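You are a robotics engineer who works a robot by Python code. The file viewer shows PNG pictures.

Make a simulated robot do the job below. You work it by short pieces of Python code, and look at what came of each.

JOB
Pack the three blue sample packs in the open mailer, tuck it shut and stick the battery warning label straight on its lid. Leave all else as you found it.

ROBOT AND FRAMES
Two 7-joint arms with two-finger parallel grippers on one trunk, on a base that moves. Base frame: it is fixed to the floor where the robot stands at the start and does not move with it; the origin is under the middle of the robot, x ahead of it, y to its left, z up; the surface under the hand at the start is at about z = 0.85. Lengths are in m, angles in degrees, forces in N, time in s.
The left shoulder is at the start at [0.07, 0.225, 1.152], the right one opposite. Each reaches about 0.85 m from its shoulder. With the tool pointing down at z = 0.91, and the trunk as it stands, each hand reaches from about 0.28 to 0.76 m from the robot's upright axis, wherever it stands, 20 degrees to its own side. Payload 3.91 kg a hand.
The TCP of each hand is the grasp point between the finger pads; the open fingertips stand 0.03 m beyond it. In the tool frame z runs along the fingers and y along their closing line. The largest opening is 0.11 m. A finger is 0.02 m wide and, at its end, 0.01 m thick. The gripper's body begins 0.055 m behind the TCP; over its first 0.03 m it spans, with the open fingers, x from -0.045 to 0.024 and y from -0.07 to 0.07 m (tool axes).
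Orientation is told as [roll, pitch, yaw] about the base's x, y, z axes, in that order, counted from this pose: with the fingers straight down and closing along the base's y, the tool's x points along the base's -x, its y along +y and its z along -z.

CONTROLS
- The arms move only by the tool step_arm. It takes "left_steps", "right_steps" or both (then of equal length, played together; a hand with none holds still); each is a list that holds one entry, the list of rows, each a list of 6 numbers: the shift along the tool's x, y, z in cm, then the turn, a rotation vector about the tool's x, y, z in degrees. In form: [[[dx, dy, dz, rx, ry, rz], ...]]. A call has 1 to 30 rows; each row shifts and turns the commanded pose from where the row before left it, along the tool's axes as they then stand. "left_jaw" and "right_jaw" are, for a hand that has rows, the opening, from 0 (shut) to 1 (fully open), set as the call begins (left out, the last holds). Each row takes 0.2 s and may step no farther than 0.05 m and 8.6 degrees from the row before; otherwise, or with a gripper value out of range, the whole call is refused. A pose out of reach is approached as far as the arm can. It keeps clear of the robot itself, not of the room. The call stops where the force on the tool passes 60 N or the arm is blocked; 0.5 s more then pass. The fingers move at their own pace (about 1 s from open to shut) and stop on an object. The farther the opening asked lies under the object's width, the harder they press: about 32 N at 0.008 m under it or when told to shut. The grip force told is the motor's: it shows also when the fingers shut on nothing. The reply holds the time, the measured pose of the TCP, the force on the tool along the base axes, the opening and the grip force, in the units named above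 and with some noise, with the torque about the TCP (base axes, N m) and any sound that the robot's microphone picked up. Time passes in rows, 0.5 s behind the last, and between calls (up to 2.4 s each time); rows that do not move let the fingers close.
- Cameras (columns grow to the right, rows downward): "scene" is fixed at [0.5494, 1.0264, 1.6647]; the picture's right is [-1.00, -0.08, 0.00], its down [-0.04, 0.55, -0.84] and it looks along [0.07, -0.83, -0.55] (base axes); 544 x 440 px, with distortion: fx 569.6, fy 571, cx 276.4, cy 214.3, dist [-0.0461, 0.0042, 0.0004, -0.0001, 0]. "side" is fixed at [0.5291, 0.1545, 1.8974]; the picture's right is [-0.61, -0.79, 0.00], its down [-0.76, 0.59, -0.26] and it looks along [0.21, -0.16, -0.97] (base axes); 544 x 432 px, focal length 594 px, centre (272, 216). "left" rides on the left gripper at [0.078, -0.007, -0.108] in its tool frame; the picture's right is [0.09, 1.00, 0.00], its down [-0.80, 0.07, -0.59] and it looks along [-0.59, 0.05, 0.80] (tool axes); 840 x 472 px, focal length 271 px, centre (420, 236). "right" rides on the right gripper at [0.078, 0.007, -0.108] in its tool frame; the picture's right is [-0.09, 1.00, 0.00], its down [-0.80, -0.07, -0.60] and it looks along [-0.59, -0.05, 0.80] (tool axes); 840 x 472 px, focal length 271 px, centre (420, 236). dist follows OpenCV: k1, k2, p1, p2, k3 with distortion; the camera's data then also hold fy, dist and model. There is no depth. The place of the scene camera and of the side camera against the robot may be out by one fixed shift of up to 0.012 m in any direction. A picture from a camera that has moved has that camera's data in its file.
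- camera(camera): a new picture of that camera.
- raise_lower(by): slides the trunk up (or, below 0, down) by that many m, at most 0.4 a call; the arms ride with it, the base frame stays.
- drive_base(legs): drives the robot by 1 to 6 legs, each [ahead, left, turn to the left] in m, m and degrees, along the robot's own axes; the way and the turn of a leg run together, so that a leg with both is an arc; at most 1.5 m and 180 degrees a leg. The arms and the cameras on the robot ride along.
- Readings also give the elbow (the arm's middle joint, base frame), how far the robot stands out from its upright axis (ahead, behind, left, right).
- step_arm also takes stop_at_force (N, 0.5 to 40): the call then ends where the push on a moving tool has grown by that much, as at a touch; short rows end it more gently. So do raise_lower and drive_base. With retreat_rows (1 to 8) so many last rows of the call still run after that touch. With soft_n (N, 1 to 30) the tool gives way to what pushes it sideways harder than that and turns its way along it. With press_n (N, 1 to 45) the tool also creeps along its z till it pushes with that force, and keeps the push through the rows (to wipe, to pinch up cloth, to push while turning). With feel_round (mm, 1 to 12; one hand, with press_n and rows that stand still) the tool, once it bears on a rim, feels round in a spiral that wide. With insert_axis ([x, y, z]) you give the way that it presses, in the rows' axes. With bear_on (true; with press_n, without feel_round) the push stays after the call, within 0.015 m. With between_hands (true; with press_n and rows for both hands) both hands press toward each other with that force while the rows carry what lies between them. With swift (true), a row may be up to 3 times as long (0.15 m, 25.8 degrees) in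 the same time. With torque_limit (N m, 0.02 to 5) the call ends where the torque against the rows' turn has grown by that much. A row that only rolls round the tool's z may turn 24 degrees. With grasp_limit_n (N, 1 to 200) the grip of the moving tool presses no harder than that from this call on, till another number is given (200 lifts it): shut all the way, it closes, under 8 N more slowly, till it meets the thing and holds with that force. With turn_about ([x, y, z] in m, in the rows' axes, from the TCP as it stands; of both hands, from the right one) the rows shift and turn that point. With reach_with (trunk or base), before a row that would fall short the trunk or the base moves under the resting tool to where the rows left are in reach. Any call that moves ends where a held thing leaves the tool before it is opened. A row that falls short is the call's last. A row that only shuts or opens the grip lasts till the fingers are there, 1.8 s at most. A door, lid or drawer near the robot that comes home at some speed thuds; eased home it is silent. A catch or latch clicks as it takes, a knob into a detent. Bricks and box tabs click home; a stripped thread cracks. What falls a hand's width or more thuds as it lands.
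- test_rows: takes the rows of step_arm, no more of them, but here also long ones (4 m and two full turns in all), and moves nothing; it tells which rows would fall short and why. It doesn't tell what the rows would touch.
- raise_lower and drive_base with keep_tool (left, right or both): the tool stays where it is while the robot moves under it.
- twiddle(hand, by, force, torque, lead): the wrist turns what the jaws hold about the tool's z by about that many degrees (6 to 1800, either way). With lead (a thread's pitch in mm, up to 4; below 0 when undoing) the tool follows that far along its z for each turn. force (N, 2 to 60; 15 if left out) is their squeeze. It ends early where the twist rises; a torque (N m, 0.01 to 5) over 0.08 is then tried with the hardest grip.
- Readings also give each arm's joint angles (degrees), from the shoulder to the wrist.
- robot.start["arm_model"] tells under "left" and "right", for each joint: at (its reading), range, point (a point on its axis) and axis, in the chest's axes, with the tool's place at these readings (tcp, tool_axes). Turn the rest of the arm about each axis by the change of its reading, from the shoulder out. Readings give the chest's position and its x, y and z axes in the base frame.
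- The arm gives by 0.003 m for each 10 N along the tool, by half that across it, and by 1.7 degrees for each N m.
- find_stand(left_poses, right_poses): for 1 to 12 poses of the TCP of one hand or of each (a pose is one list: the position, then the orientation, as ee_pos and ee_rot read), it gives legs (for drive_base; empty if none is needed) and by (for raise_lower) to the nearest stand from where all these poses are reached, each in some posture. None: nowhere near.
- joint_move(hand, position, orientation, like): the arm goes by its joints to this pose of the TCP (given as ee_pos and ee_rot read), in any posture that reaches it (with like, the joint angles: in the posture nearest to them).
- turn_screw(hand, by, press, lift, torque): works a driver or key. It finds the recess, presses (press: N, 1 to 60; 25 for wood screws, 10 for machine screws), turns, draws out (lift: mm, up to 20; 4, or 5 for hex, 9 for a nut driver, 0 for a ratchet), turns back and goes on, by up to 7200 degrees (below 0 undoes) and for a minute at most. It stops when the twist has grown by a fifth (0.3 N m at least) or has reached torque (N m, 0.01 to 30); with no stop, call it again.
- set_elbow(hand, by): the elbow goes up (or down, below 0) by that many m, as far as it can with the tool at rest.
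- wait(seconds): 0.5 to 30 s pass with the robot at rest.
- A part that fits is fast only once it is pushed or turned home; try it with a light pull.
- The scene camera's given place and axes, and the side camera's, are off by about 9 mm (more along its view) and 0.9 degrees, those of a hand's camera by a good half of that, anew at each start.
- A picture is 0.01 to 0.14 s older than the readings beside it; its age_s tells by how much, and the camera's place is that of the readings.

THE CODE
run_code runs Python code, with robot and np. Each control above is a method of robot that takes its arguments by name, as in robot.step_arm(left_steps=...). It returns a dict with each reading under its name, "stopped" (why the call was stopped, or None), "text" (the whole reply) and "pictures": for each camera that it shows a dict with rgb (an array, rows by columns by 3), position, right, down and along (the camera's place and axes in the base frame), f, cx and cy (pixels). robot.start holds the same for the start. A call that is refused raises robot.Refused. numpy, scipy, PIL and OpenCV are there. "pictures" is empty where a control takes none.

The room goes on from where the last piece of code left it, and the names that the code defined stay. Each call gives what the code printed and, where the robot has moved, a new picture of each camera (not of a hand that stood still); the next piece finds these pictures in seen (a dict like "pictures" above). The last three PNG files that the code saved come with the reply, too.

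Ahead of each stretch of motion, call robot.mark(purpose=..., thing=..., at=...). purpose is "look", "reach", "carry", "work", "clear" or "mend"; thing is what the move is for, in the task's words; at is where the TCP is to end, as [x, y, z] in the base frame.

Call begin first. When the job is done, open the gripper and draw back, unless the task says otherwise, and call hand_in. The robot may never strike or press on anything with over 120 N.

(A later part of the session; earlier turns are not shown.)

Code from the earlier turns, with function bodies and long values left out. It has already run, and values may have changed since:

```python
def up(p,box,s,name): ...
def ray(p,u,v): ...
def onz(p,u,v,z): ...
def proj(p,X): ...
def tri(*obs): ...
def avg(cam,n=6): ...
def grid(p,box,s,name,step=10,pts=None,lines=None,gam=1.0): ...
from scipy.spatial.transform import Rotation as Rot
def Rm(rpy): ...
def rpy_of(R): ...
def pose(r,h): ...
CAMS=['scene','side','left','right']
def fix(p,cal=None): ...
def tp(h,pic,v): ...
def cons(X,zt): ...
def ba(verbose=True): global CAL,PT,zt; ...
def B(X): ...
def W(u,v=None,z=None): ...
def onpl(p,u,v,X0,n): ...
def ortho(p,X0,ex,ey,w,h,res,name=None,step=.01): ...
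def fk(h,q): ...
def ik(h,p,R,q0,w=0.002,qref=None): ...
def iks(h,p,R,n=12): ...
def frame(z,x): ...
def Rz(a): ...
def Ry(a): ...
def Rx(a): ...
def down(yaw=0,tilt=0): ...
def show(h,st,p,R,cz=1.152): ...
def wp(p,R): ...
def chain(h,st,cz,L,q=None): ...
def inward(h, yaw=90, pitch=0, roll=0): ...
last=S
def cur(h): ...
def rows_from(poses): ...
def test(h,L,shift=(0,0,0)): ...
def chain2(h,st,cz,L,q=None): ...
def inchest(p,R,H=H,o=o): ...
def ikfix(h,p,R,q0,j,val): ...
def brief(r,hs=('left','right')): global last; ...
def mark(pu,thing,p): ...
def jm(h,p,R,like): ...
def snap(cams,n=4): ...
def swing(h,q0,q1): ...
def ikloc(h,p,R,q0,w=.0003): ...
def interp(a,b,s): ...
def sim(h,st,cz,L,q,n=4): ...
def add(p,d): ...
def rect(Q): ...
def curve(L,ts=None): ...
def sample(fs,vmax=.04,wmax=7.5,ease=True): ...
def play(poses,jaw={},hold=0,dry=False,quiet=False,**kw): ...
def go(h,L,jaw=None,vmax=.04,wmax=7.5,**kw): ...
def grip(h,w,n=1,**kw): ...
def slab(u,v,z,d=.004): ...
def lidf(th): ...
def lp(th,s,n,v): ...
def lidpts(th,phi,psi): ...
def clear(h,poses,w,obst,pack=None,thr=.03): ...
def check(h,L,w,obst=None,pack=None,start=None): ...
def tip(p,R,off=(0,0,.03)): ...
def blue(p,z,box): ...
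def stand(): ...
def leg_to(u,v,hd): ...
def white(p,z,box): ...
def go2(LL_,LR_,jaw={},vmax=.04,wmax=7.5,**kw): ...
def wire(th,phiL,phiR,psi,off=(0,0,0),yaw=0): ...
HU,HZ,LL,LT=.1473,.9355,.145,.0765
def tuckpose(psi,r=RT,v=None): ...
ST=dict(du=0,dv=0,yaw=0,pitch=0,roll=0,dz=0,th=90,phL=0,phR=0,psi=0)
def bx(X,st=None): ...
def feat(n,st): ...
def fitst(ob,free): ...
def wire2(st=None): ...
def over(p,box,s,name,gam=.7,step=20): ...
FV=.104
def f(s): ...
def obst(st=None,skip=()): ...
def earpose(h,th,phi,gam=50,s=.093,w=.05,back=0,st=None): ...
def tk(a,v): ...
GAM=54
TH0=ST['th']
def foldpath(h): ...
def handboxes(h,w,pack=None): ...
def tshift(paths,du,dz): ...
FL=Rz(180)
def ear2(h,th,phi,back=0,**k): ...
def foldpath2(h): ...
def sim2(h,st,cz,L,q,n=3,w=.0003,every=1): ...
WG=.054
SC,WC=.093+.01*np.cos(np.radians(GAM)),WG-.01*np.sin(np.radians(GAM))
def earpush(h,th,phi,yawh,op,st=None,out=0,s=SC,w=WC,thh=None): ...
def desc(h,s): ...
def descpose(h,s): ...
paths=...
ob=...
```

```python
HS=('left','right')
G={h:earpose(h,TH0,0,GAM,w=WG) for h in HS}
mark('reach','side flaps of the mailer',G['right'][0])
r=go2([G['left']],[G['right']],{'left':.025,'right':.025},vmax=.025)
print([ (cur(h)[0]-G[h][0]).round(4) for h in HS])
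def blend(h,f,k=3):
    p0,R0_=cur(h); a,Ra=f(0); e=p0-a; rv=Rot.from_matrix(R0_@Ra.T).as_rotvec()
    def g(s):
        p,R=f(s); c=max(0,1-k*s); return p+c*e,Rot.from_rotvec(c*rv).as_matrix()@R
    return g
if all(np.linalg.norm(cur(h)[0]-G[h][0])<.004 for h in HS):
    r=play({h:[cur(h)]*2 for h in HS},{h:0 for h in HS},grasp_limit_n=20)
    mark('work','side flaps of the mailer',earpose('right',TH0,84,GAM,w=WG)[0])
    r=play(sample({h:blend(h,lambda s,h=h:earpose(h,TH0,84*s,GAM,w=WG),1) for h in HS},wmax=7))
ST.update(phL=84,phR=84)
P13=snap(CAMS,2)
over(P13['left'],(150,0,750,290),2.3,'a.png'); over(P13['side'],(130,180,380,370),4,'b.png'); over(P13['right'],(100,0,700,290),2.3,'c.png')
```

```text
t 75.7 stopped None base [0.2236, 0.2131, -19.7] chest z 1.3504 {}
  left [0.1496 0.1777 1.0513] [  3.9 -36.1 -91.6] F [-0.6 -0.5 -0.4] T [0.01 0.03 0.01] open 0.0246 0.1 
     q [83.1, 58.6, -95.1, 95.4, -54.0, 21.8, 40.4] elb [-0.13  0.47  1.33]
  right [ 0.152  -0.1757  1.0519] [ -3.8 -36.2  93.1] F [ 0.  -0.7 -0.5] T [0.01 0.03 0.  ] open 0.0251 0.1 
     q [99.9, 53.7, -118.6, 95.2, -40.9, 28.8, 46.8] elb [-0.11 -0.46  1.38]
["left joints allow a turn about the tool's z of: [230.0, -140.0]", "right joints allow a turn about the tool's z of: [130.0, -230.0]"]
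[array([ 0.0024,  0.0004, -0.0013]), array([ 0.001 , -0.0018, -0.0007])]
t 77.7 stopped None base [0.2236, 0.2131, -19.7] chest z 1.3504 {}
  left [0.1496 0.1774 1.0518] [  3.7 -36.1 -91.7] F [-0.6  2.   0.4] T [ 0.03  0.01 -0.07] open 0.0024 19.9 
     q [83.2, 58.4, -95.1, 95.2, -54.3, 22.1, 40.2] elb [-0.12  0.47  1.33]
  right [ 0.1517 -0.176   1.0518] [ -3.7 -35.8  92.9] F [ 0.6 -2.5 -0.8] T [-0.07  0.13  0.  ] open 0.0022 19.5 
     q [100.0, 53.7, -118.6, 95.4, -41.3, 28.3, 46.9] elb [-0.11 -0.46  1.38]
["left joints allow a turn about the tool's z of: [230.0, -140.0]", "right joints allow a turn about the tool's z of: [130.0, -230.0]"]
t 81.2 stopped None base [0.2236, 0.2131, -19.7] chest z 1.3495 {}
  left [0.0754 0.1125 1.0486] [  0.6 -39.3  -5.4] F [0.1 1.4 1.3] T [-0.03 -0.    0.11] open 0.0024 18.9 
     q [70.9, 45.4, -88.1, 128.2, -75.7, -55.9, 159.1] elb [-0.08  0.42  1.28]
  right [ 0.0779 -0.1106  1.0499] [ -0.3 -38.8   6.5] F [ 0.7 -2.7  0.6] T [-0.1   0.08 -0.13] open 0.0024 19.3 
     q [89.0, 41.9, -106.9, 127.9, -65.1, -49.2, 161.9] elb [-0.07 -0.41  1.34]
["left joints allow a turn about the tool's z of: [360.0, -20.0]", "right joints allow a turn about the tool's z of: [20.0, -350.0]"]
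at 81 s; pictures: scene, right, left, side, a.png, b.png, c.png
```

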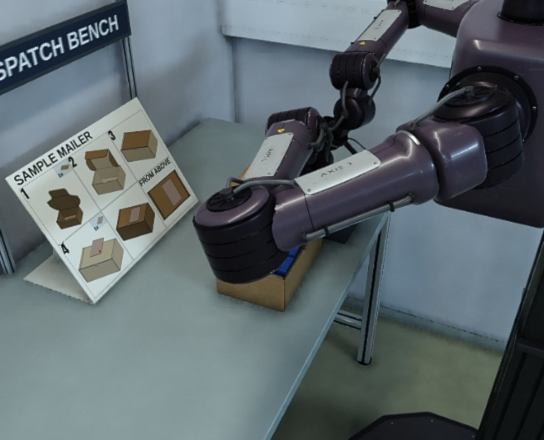

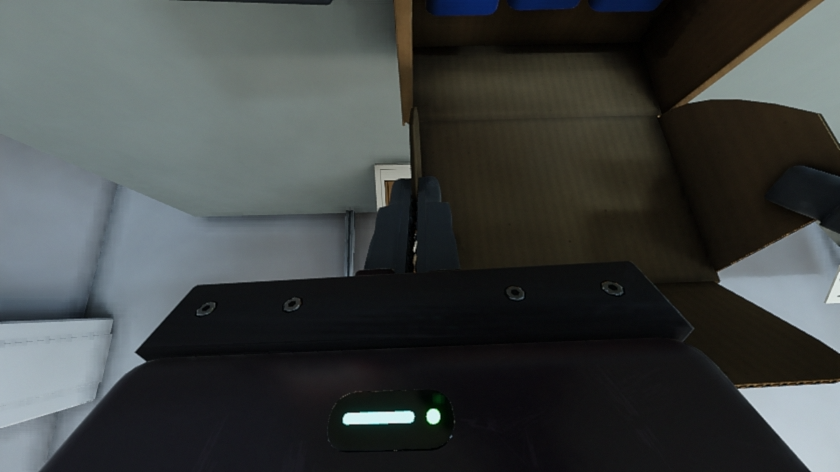

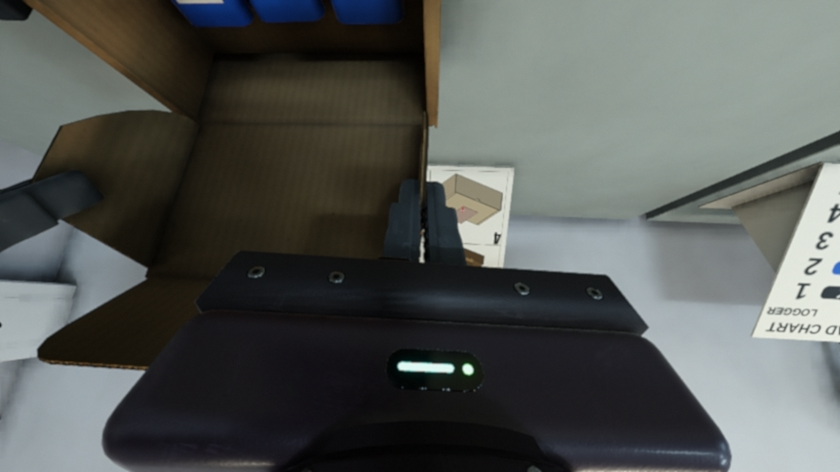

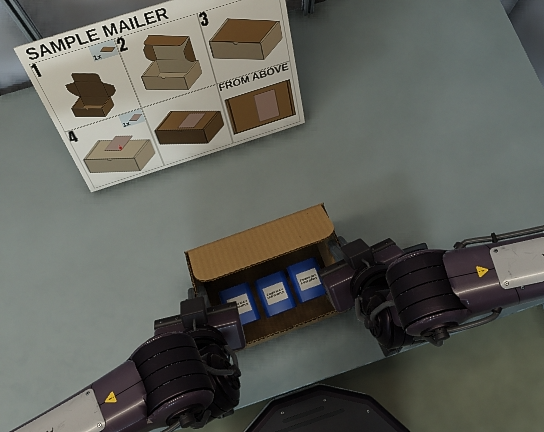

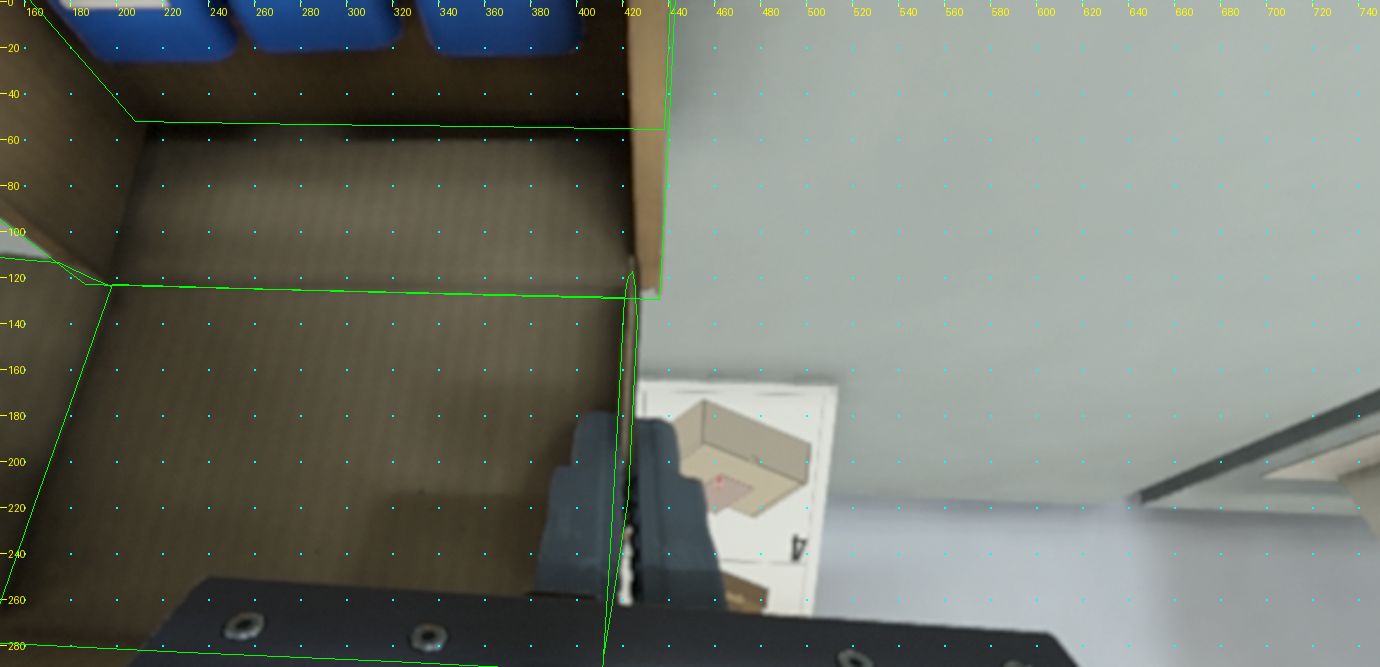

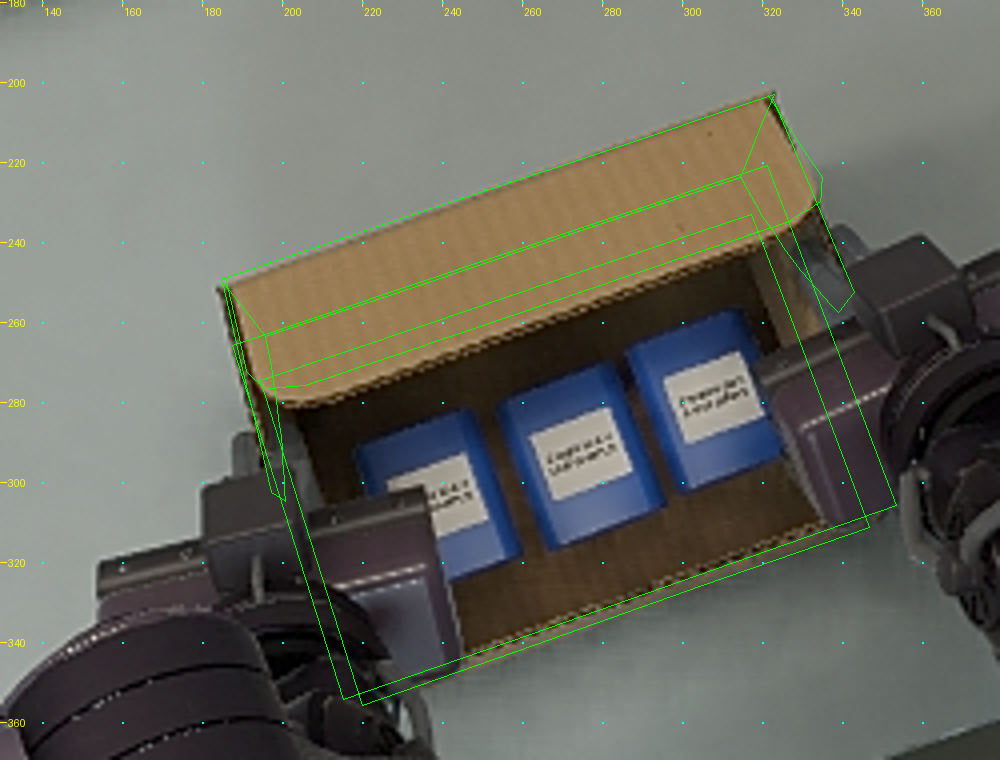

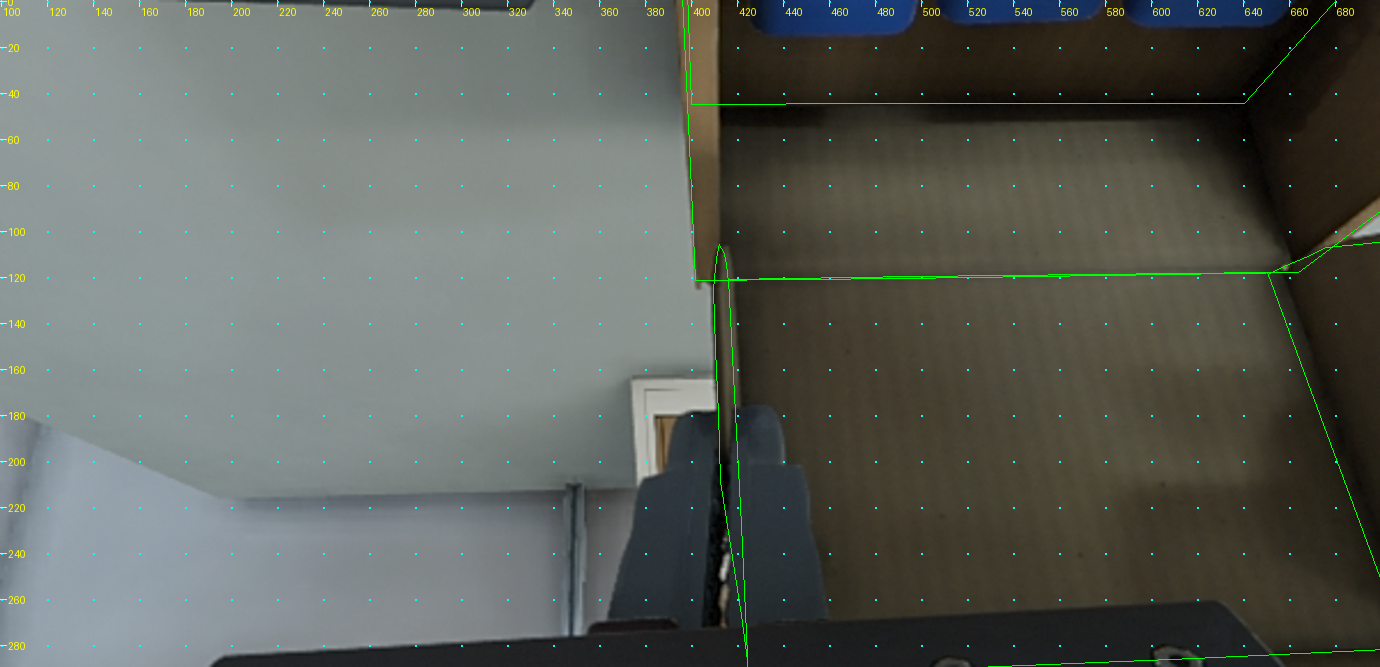

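```python
def lin(a,b,ss): return [interp(a,b,s) for s in ss]
mark('work','side flaps and lid of the mailer',descpose('right',1)[0])
r=play({h:lin(cur(h),descpose(h,0),[0,.1,.4,.75,1]) for h in HS},{h:.045 for h in HS})
print([(cur(h)[0]-descpose(h,0)[0]).round(4) for h in HS])
ST.update(phL=97,phR=97)
P14=snap(CAMS,2)
over(P14['left'],(150,0,750,290),2.3,'a.png'); over(P14['side'],(130,180,380,370),4,'b.png'); over(P14['right'],(100,0,700,290),2.3,'c.png')
```

```text
t 82.4 stopped None base [0.2236, 0.2131, -19.7] chest z 1.3495 {}
  left [0.0736 0.0809 1.0488] [  0.1 -38.8  -5.8] F [ 0.6  1.  -0.2] T [0.03 0.07 0.04] open 0.0451 0.7 
     q [73.6, 37.1, -90.4, 125.1, -81.2, -55.1, 167.7] elb [-0.06  0.39  1.28]
  right [ 0.0758 -0.0784  1.0484] [ -0.3 -39.3   6.9] F [-0.  -1.5 -0.7] T [-0.02  0.03 -0.07] open 0.0449 1.2 
     q [88.4, 33.3, -106.0, 125.2, -71.1, -50.0, 170.6] elb [-0.04 -0.38  1.34]
["left joints allow a turn about the tool's z of: [360.0, -10.0]", "right joints allow a turn about the tool's z of: [10.0, -360.0]"]
[array([-0.0011, -0.0002, -0.    ]), array([-0.0006,  0.0008, -0.0004])]
at 82 s; pictures: scene, right, left, side, a.png, b.png, c.png
```

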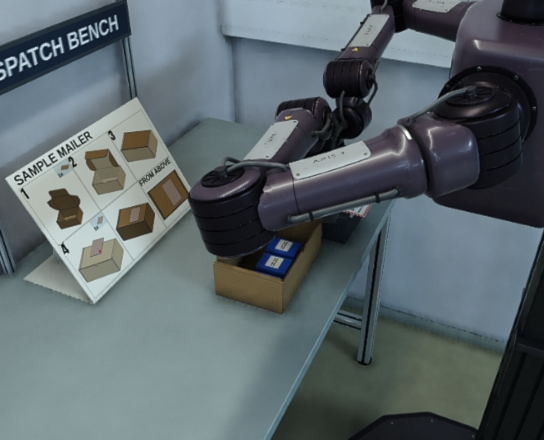

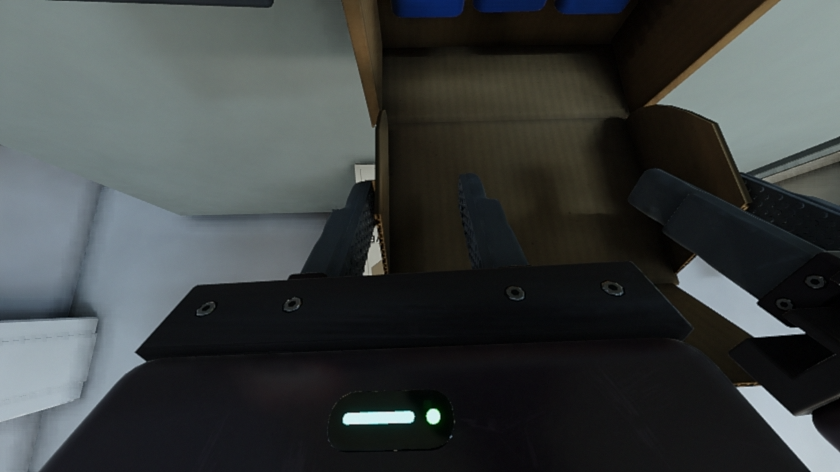

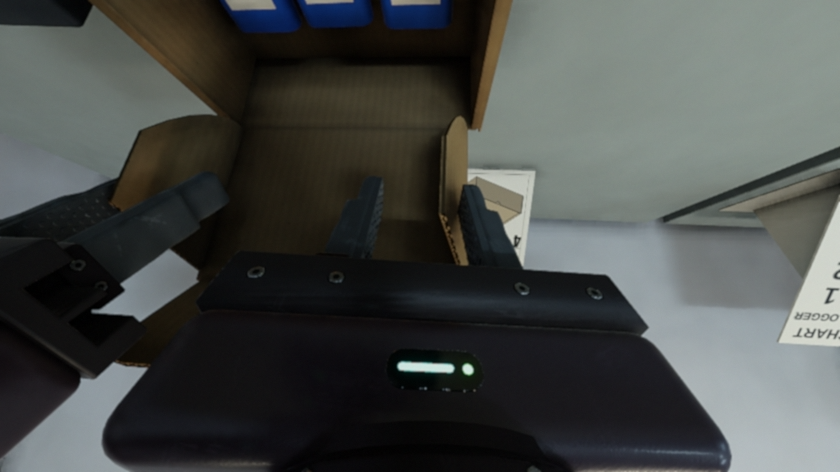

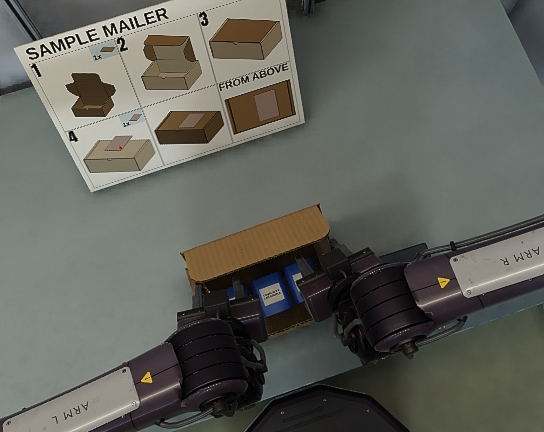

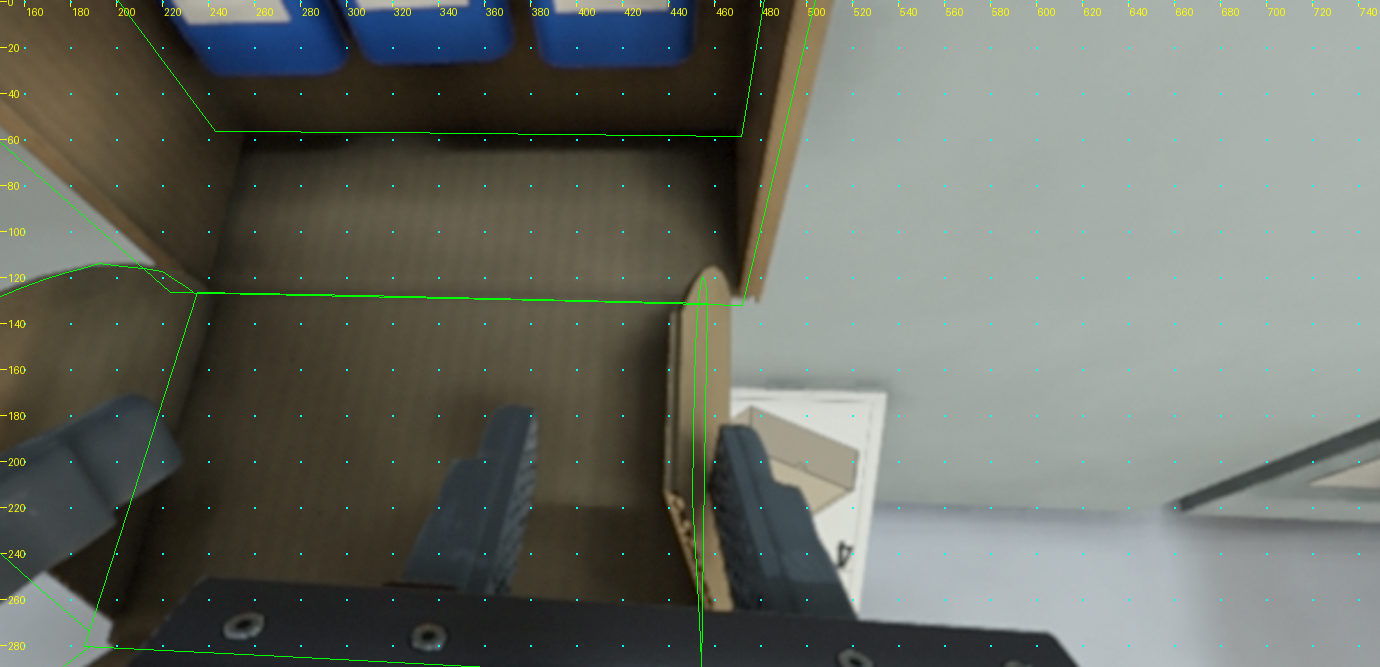

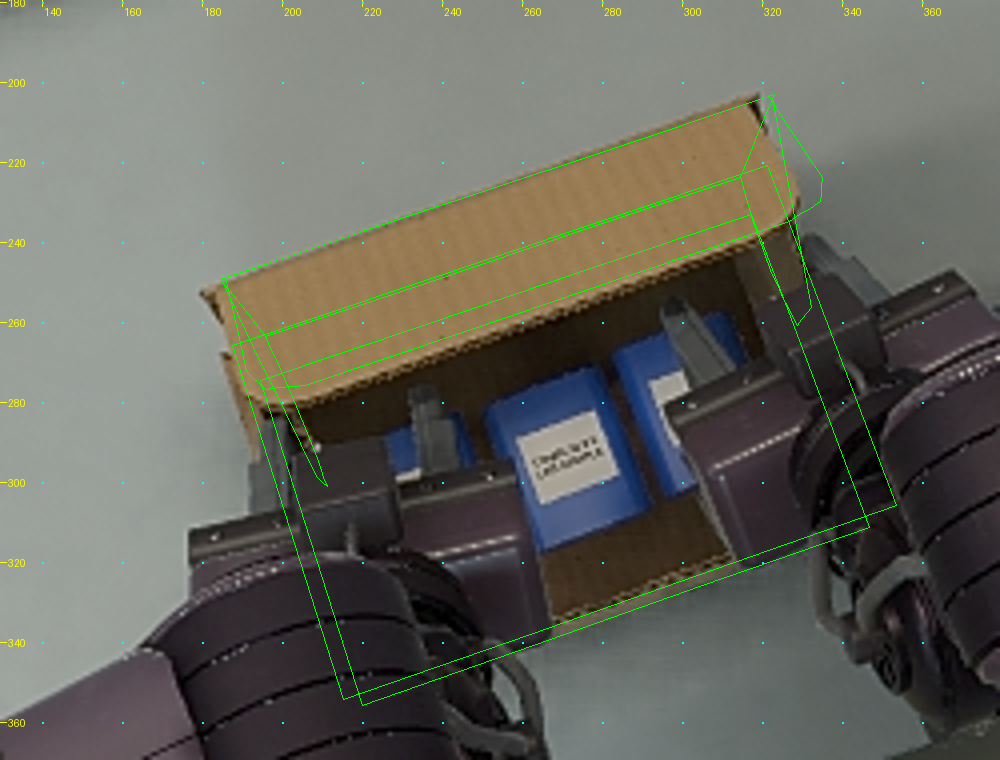

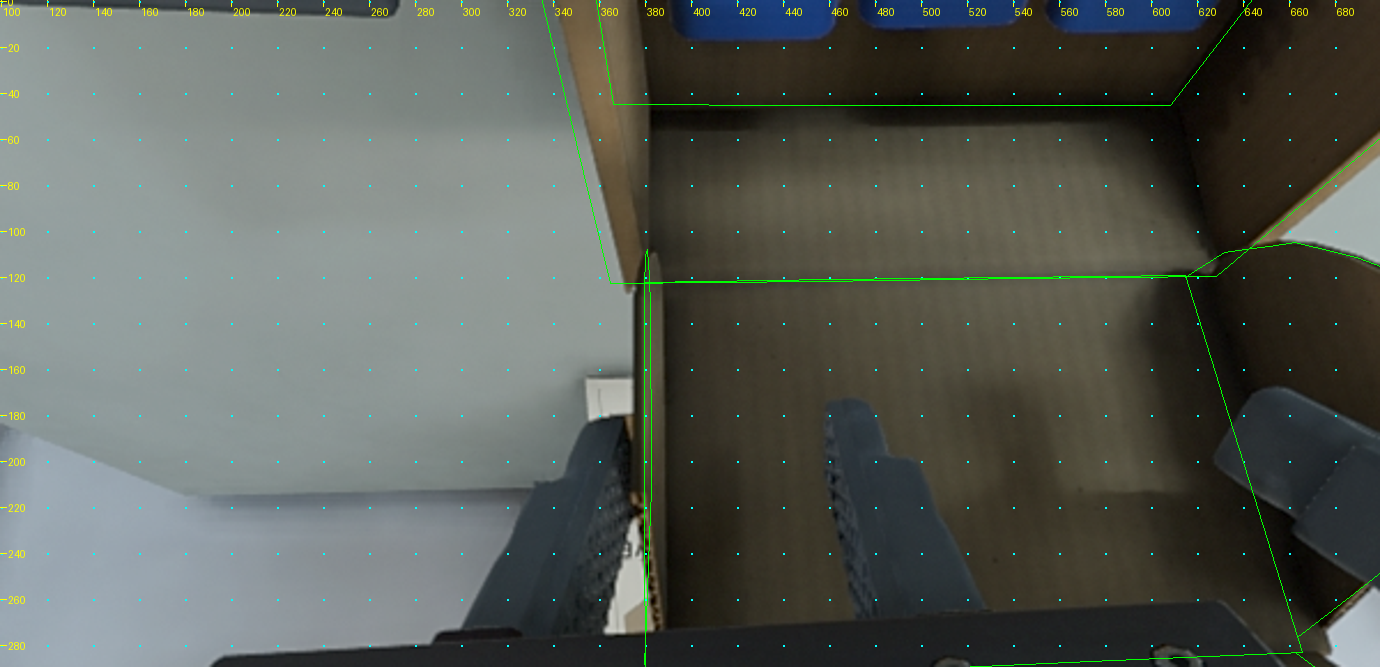

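```python
fitst([(P14['side'],{'lidL':(180,252.5),'lidR':(318.5,203.5),'btL':(184.3,267.5),'line:tip':(260,258.5),'line:ft':(290,327.5)}),
       (P14['left'],{'btL':(480,130),'earL':(440,212),'ear2L':(442,134),'lidR':(196,280),'ear2R':(140,130),'earR':(110,203)}),
       (P14['right'],{'btR':(371,126),'earR':(375,213),'ear2L':(718,122),'earL':(750,203)})],['du','dv','yaw','th','psi','phL','phR'])
CT={}
for h in HS:
    sg=1 if h=='left' else -1; p,R=cur(h); c=p+R@[-.01,sg*.0225,.03]
    c0=Rz(ST['yaw']).T@(c-bx([HU,sg*FV+.0007,HZ])); d,n=lidf(ST['th'])
    CT[h]=(c0@d,np.hypot(c0@n,c0[1]),np.degrees(np.arctan2(c0@n,sg*c0[1]-.0015))); print(h,CT[h])
TH1=ST['th']
def desc(h,s):
    yh=84+(12-84)*np.clip(s/.62,0,1); k=np.clip((s-.3)/.7,0,1); th=TH1+(40-TH1)*k**1.3
    return th,np.interp(s,[0,.3,1],[CT[h][2],102 if h=='left' else 99,101 if h=='left' else 98]),yh
def descpose(h,s): return earpush(h,*desc(h,s),.045,s=CT[h][0],w=CT[h][1])
for s in np.linspace(0,1,7):
    th,ph,yh=desc('left',s); ob=obst({**ST,'th':th,'phL':ph,'phR':desc('right',s)[1]})
    print(round(th),[clear(h,[descpose(h,s)],.045,ob,thr=.02) for h in HS])
play(sample({h:blend(h,lambda s,h=h:descpose(h,s)) for h in HS},vmax=.012,wmax=7),dry=True)
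```

```text
{'du': 0.0088, 'dv': 0.0033, 'yaw': 2.3339, 'pitch': 0, 'roll': 0, 'dz': 0, 'th': 86.6707, 'phL': 104.2331, 'phR': 91.9485, 'psi': 44.8885}
[('si', 'lidL', [1.6, -0.1]), ('si', 'lidR', [-0.2, -1.2]), ('si', 'btL', [0.9, 0.8]), ('si', 'line:tip', [-0.0, 0.0]), ('si', 'line:ft', [0.1, 0.0]), ('le', 'btL', [-1.4, 0.5]), ('le', 'earL', [-0.4, 1.7]), ('le', 'ear2L', [0.4, 3.4]), ('le', 'lidR', [1.0, 2.5]), ('le', 'ear2R', [-0.3, 3.3]), ('le', 'earR', [-2.2, 0.1]), ('ri', 'btR', [1.1, 0.1]), ('ri', 'earR', [2.1, -1.1]), ('ri', 'ear2L', [-2.1, -0.7]), ('ri', 'earL', [1.2, -3.6])]
left (np.float64(0.09895019126826979), np.float64(0.04495896712954796), np.float64(102.44408149627654))
right (np.float64(0.0991555177981719), np.float64(0.04957723960840606), np.float64(93.34217332158555))
87 [{'tuck': (0.0149, 'side', 0), 'earL': (0.0025, 'tip+', 0)}, {'tuck': (0.0198, 'side', 0), 'earR': (0.0009, 'tip-', 0)}]
87 [{'tuck': (0.0147, 'side', 0), 'earL': (0.0025, 'tip+', 0)}, {'tuck': (0.0194, 'side', 0), 'earR': (0.0011, 'tip-', 0)}]
86 [{'tuck': (0.013, 'side', 0), 'earL': (0.0025, 'tip+', 0)}, {'tuck': (0.0167, 'side', 0), 'earR': (0.0013, 'tip-', 0)}]
78 [{'tuck': (0.0084, 'side', 0), 'earL': (0.0025, 'tip+', 0)}, {'tuck': (0.0107, 'side', 0), 'earR': (0.0014, 'tip-', 0)}]
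67 [{'tuck': (0.0101, 'side', 0), 'earL': (0.0024, 'tip+', 0)}, {'tuck': (0.0106, 'side', 0), 'earR': (0.0013, 'tip-', 0)}]
54 [{'earL': (0.0024, 'tip+', 0)}, {'tuck': (0.018, 'side', 0), 'earR': (0.0013, 'tip-', 0)}]
40 [{'wallF': (0.0159, 'tip-', 0), 'wallL': (0.0161, 'tip-', 0), 'earL': (0.0025, 'tip+', 0)}, {'wallF': (0.0133, 'tip+', 0), 'wallR': (0.0136, 'tip+', 0), 'earR': (0.0012, 'tip-', 0)}]
18 rows: every row is in reach
at 82 s; pictures: scene, side
```

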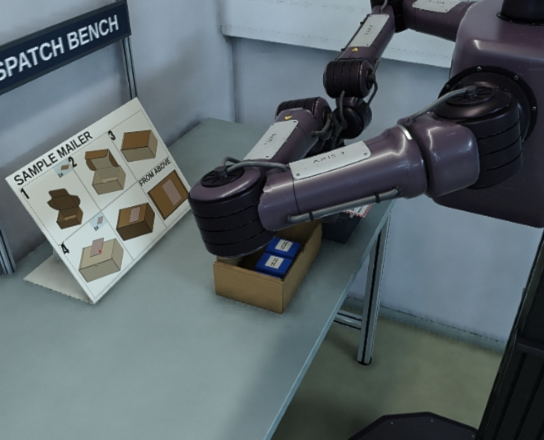

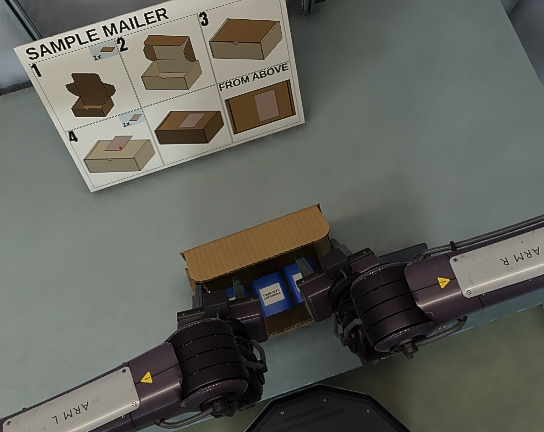

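```python
S1=.7
r=play(sample({h:blend(h,lambda s,h=h:descpose(h,s*S1)) for h in HS},vmax=.012,wmax=7))
print([(cur(h)[0]-descpose(h,S1)[0]).round(4) for h in HS],desc('left',S1))
ST.update(phL=102,phR=98,th=desc('left',S1)[0])
P15=snap(CAMS,2)
over(P15['left'],(200,0,650,290),3,'a.png'); over(P15['side'],(130,180,380,370),4,'b.png'); over(P15['right'],(190,0,640,290),3,'c.png')
```

```text
t 85.7 stopped None base [0.2236, 0.2131, -19.7] chest z 1.3512 {}
  left [0.0397 0.12   1.0239] [  3.4 -36.1 -77.4] F [1.3 1.8 0.3] T [-0.    0.01  0.02] open 0.0447 0.4 
     q [74.7, 68.1, -97.2, 123.6, -40.4, -3.3, 61.4] elb [-0.17  0.49  1.31]
  right [ 0.0472 -0.1165  1.0202] [ -3.5 -36.7  82.8] F [ 0.5 -1.2  0.6] T [-0.02 -0.04 -0.05] open 0.0447 0.0 
     q [94.3, 62.0, -119.8, 120.3, -32.2, 3.5, 61.3] elb [-0.15 -0.48  1.35]
["left joints allow a turn about the tool's z of: [240.0, -110.0]", "right joints allow a turn about the tool's z of: [110.0, -240.0]"]
[array([-0.0002,  0.0005,  0.0018]), array([ 0.0021, -0.0002,  0.    ])] (np.float64(64.12336025318103), np.float64(101.42857142857143), np.float64(12.0))
at 86 s; pictures: scene, right, left, side, a.png, b.png, c.png
```

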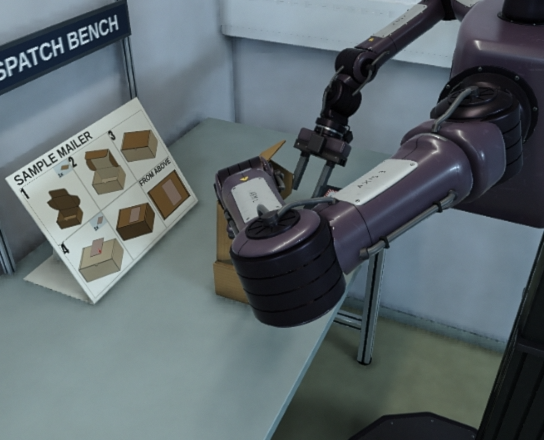

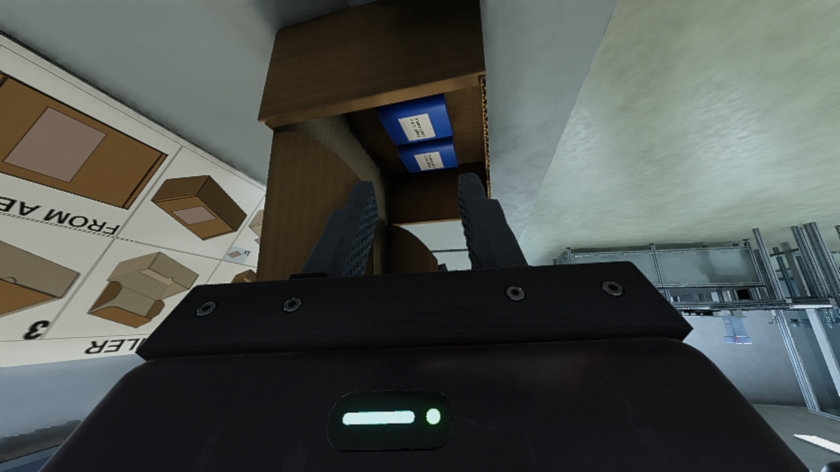

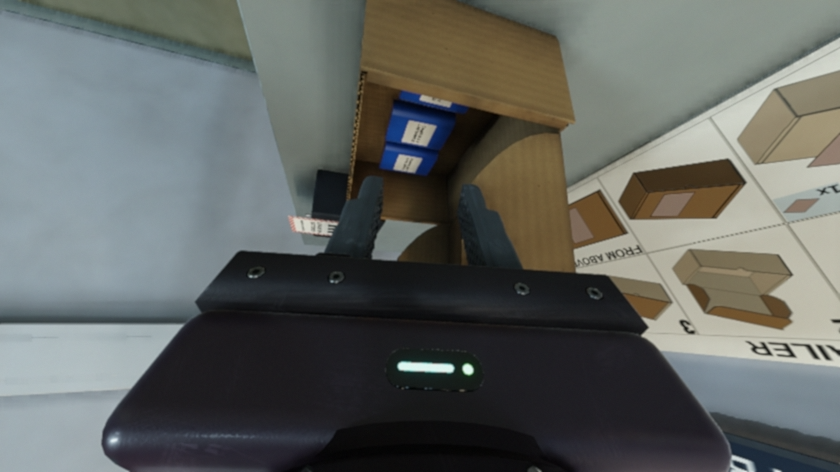

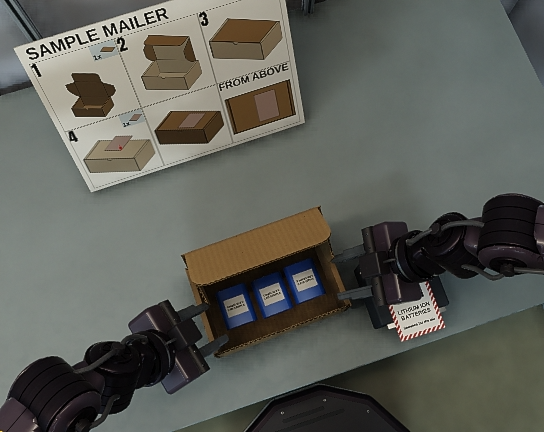

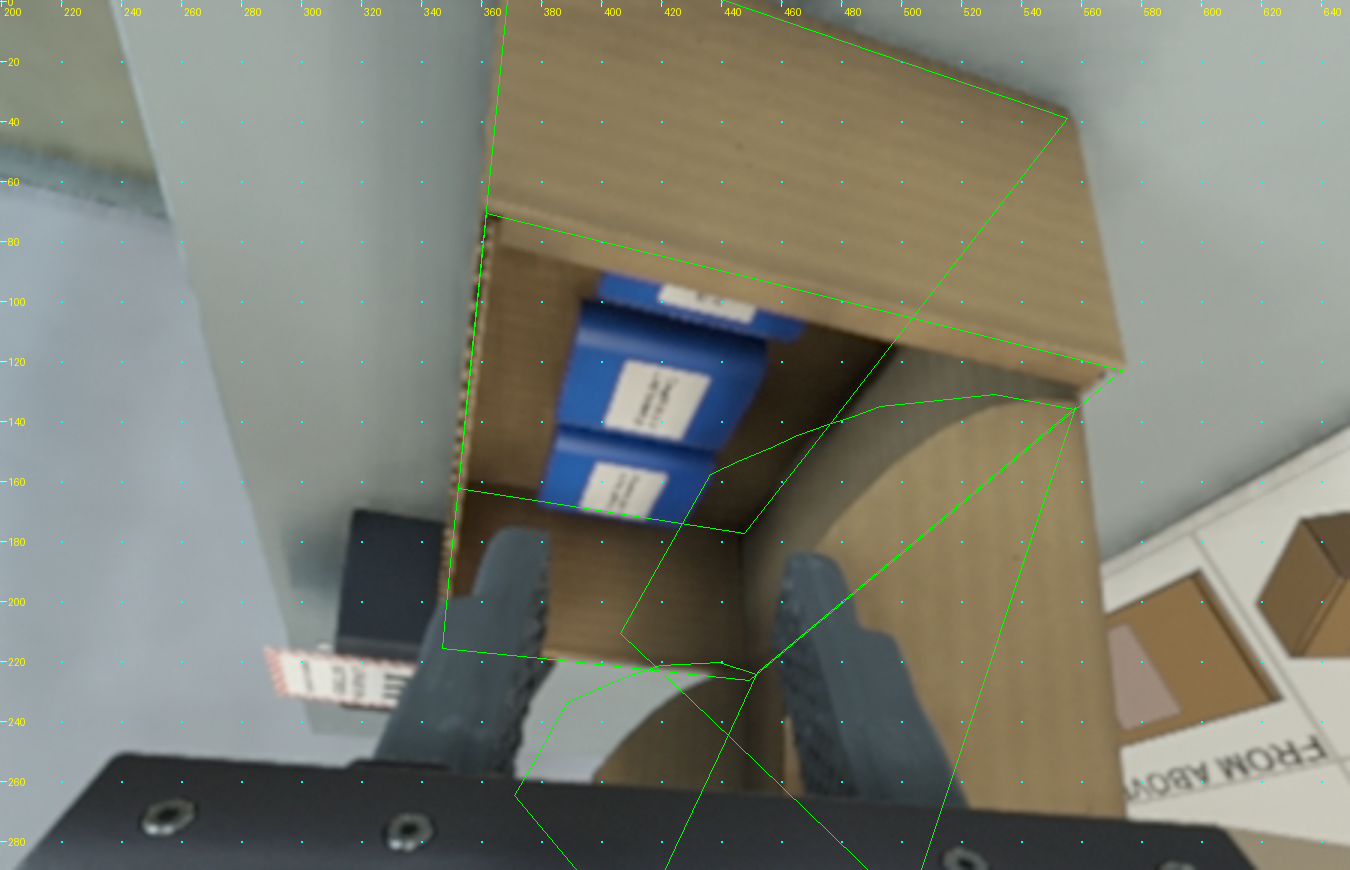

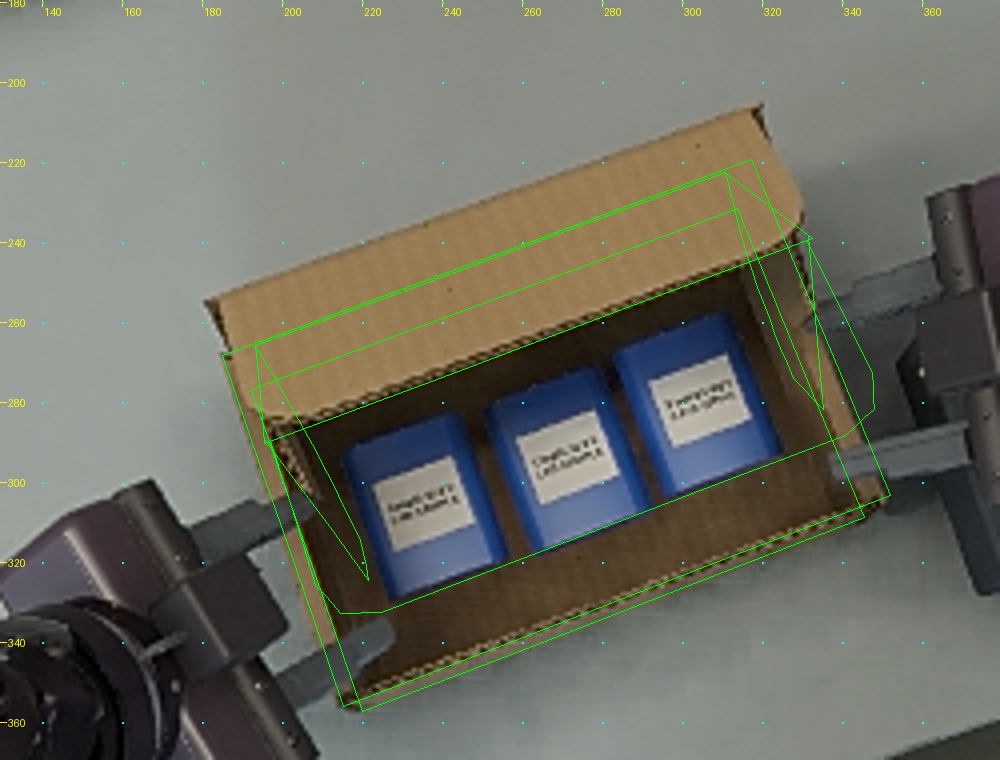

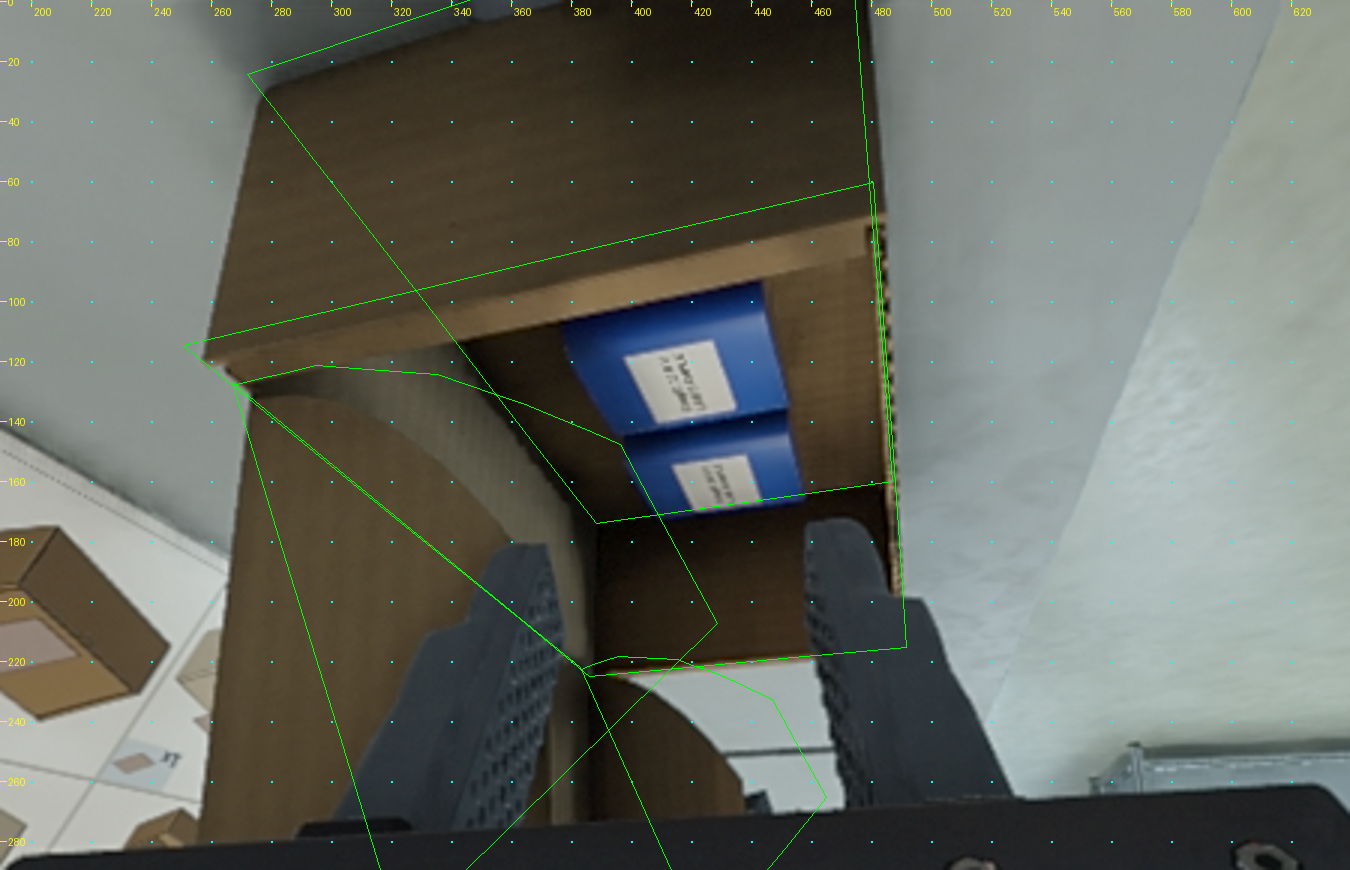

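```python
ST['th']=85
fitst([(P15['side'],{'lidL':(180.8,254.5),'lidR':(319.8,205.5),'btL':(184.5,268),'line:tip':(260,261.5),'ftL':(215.5,357.5),'ftR':(350,305)}),
       (P15['left'],{'ftL':(361.5,65.5),'btL':(574.5,120),'bbL':(556,36)}),
       (P15['right'],{'ftR':(485.5,70.5),'btR':(256.5,119),'bbR':(277,29)})],['du','dv','yaw','th','psi'])
def corners(w,sy): return np.array([(x,sy*(w/2+y),.03) for x in(-.01,.01) for y in(0,.009)])
def sup(R,w,sy,d,k=.0006):
    c=corners(w,sy)@R.T; e=c@d; a=np.exp((e-e.max())/k); return (a/a.sum())@c, e.max()
def tuckf(th,psi):
    d,n=lidf(th); p=np.radians(psi); return d*np.cos(p)+n*np.sin(p), d*np.sin(p)-n*np.cos(p)   # along, outward normal
OP=.088; BET=30
def cup(h,th,phi,psi,hover=0,out=0,wc=.048,alpha=None):
    sg=1 if h=='left' else -1; V=np.array([0,sg,0.]); d,n=lidf(th); f=np.radians(phi)
    e=n*np.sin(f)+V*np.cos(f); no=-n*np.cos(f)+V*np.sin(f); t,tn=tuckf(th,psi)
    R=inward(h,90,BET,180+(68+.85*(85-th) if alpha is None else alpha))
    H0=lp(th,0,0,sg*FV+.0007); Cc=lp(th,LL,0,0)
    lowc=R@np.array([0,-sg*OP/2,.03])
    A=np.array([no,e,tn]); b=[no@H0+.0015+out+sup(R,OP,-sg,-no)[1], e@H0+wc-e@lowc, tn@Cc+.0015+hover+sup(R,OP,sg,-tn)[1]]
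    p=np.linalg.solve(A,b)
    cup.info=dict(s=round(float((p+lowc-H0)@d),3),l=round(float((p+sup(R,OP,sg,-tn)[0]-Cc)@t),3),v=round(float((p+sup(R,OP,sg,-tn)[0])[1]),3))
    return bx(p),Rz(ST['yaw'])@R
TH2=ST['th']
for th,psi in [(TH2,45),(75,52),(60,53),(44,53)]:
    for h in HS[:1]:
        P_=cup(h,th,100,psi); print(round(th),P_[0].round(3),cup.info,clear(h,[P_],OP,obst({**ST,'th':th,'phL':100,'phR':100,'psi':psi})))
def lowat(h,u,v,z,alpha,pitch=BET):
    sg=1 if h=='left' else -1; R=Rz(ST['yaw'])@inward(h,90,pitch,180+alpha); return tip(bx((u,sg*v,z)),R,(0,-sg*OP/2,.03))
M1={}
for h in HS:
    sg=1 if h=='left' else -1; p,R=cur(h); E=cup(h,TH2,100,45,hover=.004); zl=(E[0]+E[1]@[0,-sg*OP/2,.03])[2]
    M1[h]=[(p+[.02,sg*.04,.004],R),lowat(h,.04,.185,1.015,25,45),lowat(h,.115,.185,zl+.004,62,32),lowat(h,.102,.145,zl+.004,68),lowat(h,.092,.118,zl+.002,68),E]
    print(h,[x[0].round(3).tolist() for x in M1[h]],zl,(E[0]+E[1]@[0,-sg*OP/2,.03]))
    f=curve([cur(h)]+M1[h]); ss=np.linspace(0,1,21)
    if h=='left':
      for s in ss: print(round(s,2),clear(h,[f(s)],OP if s>.15 else .045,obst({**ST,'phL':50,'phR':50}),thr=.02))
```

```text
{'du': 0.0073, 'dv': 0.0063, 'yaw': 1.963, 'pitch': 0, 'roll': 0, 'dz': 0, 'th': 85.8498, 'phL': 102, 'phR': 98, 'psi': 44.3626}
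[('si', 'lidL', [-0.3, 0.4]), ('si', 'lidR', [-2.1, 0.1]), ('si', 'btL', [-0.7, 1.2]), ('si', 'line:tip', [0.0, 0.0]), ('si', 'ftL', [-2.1, -0.2]), ('si', 'ftR', [0.6, 0.4]), ('le', 'ftL', [-0.5, -0.5]), ('le', 'btL', [1.2, 0.4]), ('le', 'bbL', [1.1, -0.3]), ('ri', 'ftR', [-0.4, -5.5]), ('ri', 'btR', [-0.0, -2.4]), ('ri', 'bbR', [-0.0, -2.2])]
86 [0.114 0.111 1.075] {'s': 0.093, 'l': 0.026, 'v': 0.056} {'lid': (0.0117, 'tip+', 0), 'tuck': (0.0025, 'tip+', 0), 'earL': (0.0024, 'tip-', 0)}
75 [0.092 0.11  1.062] {'s': 0.09, 'l': 0.023, 'v': 0.054} {'lid': (0.0066, 'tip+', 0), 'tuck': (0.0021, 'tip+', 0), 'earL': (0.0023, 'tip-', 0)}
60 [0.066 0.109 1.042] {'s': 0.089, 'l': 0.022, 'v': 0.055} {'lid': (0.0048, 'tip+', 0), 'tuck': (0.0025, 'tip+', 0), 'earL': (0.0027, 'tip-', 0)}
44 [0.045 0.11  1.014] {'s': 0.088, 'l': 0.017, 'v': 0.058} {'wallL': (0.0164, 'tip-', 0), 'lid': (0.0028, 'tip+', 0), 'tuck': (0.0019, 'tip+', 0), 'earL': (0.0025, 'tip-', 0)}
left [[0.06, 0.16, 1.028], [0.081, 0.199, 1.049], [0.136, 0.198, 1.083], [0.121, 0.158, 1.085], [0.112, 0.131, 1.083], [0.113, 0.111, 1.081]] 1.0304795411909577 [0.0966 0.1051 1.0305]
0.0 {'earL': (0.0165, 'fin+', 0)}
0.05 {'earL': (0.0033, 'fin+', 0)}
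0.1 {'earL': (-0.0034, 'fin+', 0)}
0.15 {'earL': (0.0094, 'tip+', 0)}
0.2 {'earL': (0.0171, 'tip+', 0)}
0.25 {}
0.3 {}
0.35 {}
0.4 {}
0.45 {}
0.5 {}
0.55 {}
0.6 {}
0.65 {}
0.7 {}
0.75 {}
0.8 {'earL': (0.0117, 'tip-', 0)}
0.85 {'tuck': (0.0124, 'tip+', 0), 'earL': (-0.0033, 'tip-', 0)}
0.9 {'tuck': (0.0075, 'tip+', 0), 'earL': (-0.005, 'tip-', 0)}
0.95 {'lid': (0.0193, 'tip+', 0), 'tuck': (0.0052, 'tip+', 0), 'earL': (-0.0067, 'fin-', 0)}
1.0 {'lid': (0.0173, 'tip+', 0), 'tuck': (0.0057, 'tip+', 0), 'earL': (-0.0068, 'fin-', 0)}
right [[0.067, -0.157, 1.024], [0.094, -0.186, 1.049], [0.149, -0.181, 1.083], [0.131, -0.143, 1.085], [0.12, -0.116, 1.083], [0.12, -0.095, 1.081]] 1.0304795411909577 [ 0.1033 -0.0898  1.0305]
at 86 s; pictures: none, as the robot has not moved
```

```python
for h in HS:
    sg=1 if h=='left' else -1; p,R=cur(h); M1[h][0]=(p+[.02,sg*.035,.004],R)
def m2(h,s):
    th=TH2+(44-TH2)*np.clip((s-.1)/.9,0,1)
    return cup(h,th,np.interp(th,[44,58],[96,100]),np.interp(s,[0,.05,.3],[45,45,52]),hover=.004*max(0,1-s/.05))
print(tshift({h:M1[h]+[m2(h,s) for s in np.linspace(0,1,6)] for h in HS},0,0))
mark('mend','side flaps and lid of the mailer',M1['right'][-1][0])
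r=go2(M1['left'],M1['right'],{h:OP for h in HS},vmax=.022)
print([(cur(h)[0]-M1[h][-1][0]).round(4) for h in HS])
ST.update(phL=100,phR=100)
def look(n=2,lb=(150,0,650,290),rb=(190,0,690,290)):
    P=snap(CAMS,n); over(P['left'],lb,2.8,'a.png'); over(P['side'],(140,180,390,380),4,'b.png'); over(P['right'],rb,2.8,'c.png'); return P
P16=look()
```

```text
every row is in reach
t 90.6 stopped None base [0.2236, 0.2131, -19.7] chest z 1.3497 {}
  left [0.1108 0.1106 1.0785] [  58.4  -19.4 -166.5] F [-0.9 -0.5 -0.4] T [0.03 0.   0.02] open 0.0876 0.0 
     q [78.0, 63.2, -98.1, 103.0, -29.0, 34.3, -16.0] elb [-0.15  0.48  1.32]
  right [ 0.1203 -0.0949  1.0801] [-57.8 -19.9 170.1] F [ 0.1 -1.   0.1] T [-0.03 -0.   -0.01] open 0.0887 0.4 
     q [95.0, 54.7, -120.7, 99.7, -15.4, 39.4, -8.1] elb [-0.11 -0.46  1.36]
["left joints allow a turn about the tool's z of: [170.0, -200.0]", "right joints allow a turn about the tool's z of: [200.0, -170.0]"]
[array([-0.0026, -0.0007, -0.0021]), array([-0.0002,  0.    , -0.0005])]
at 91 s; pictures: scene, right, left, side, a.png, b.png, c.png
```

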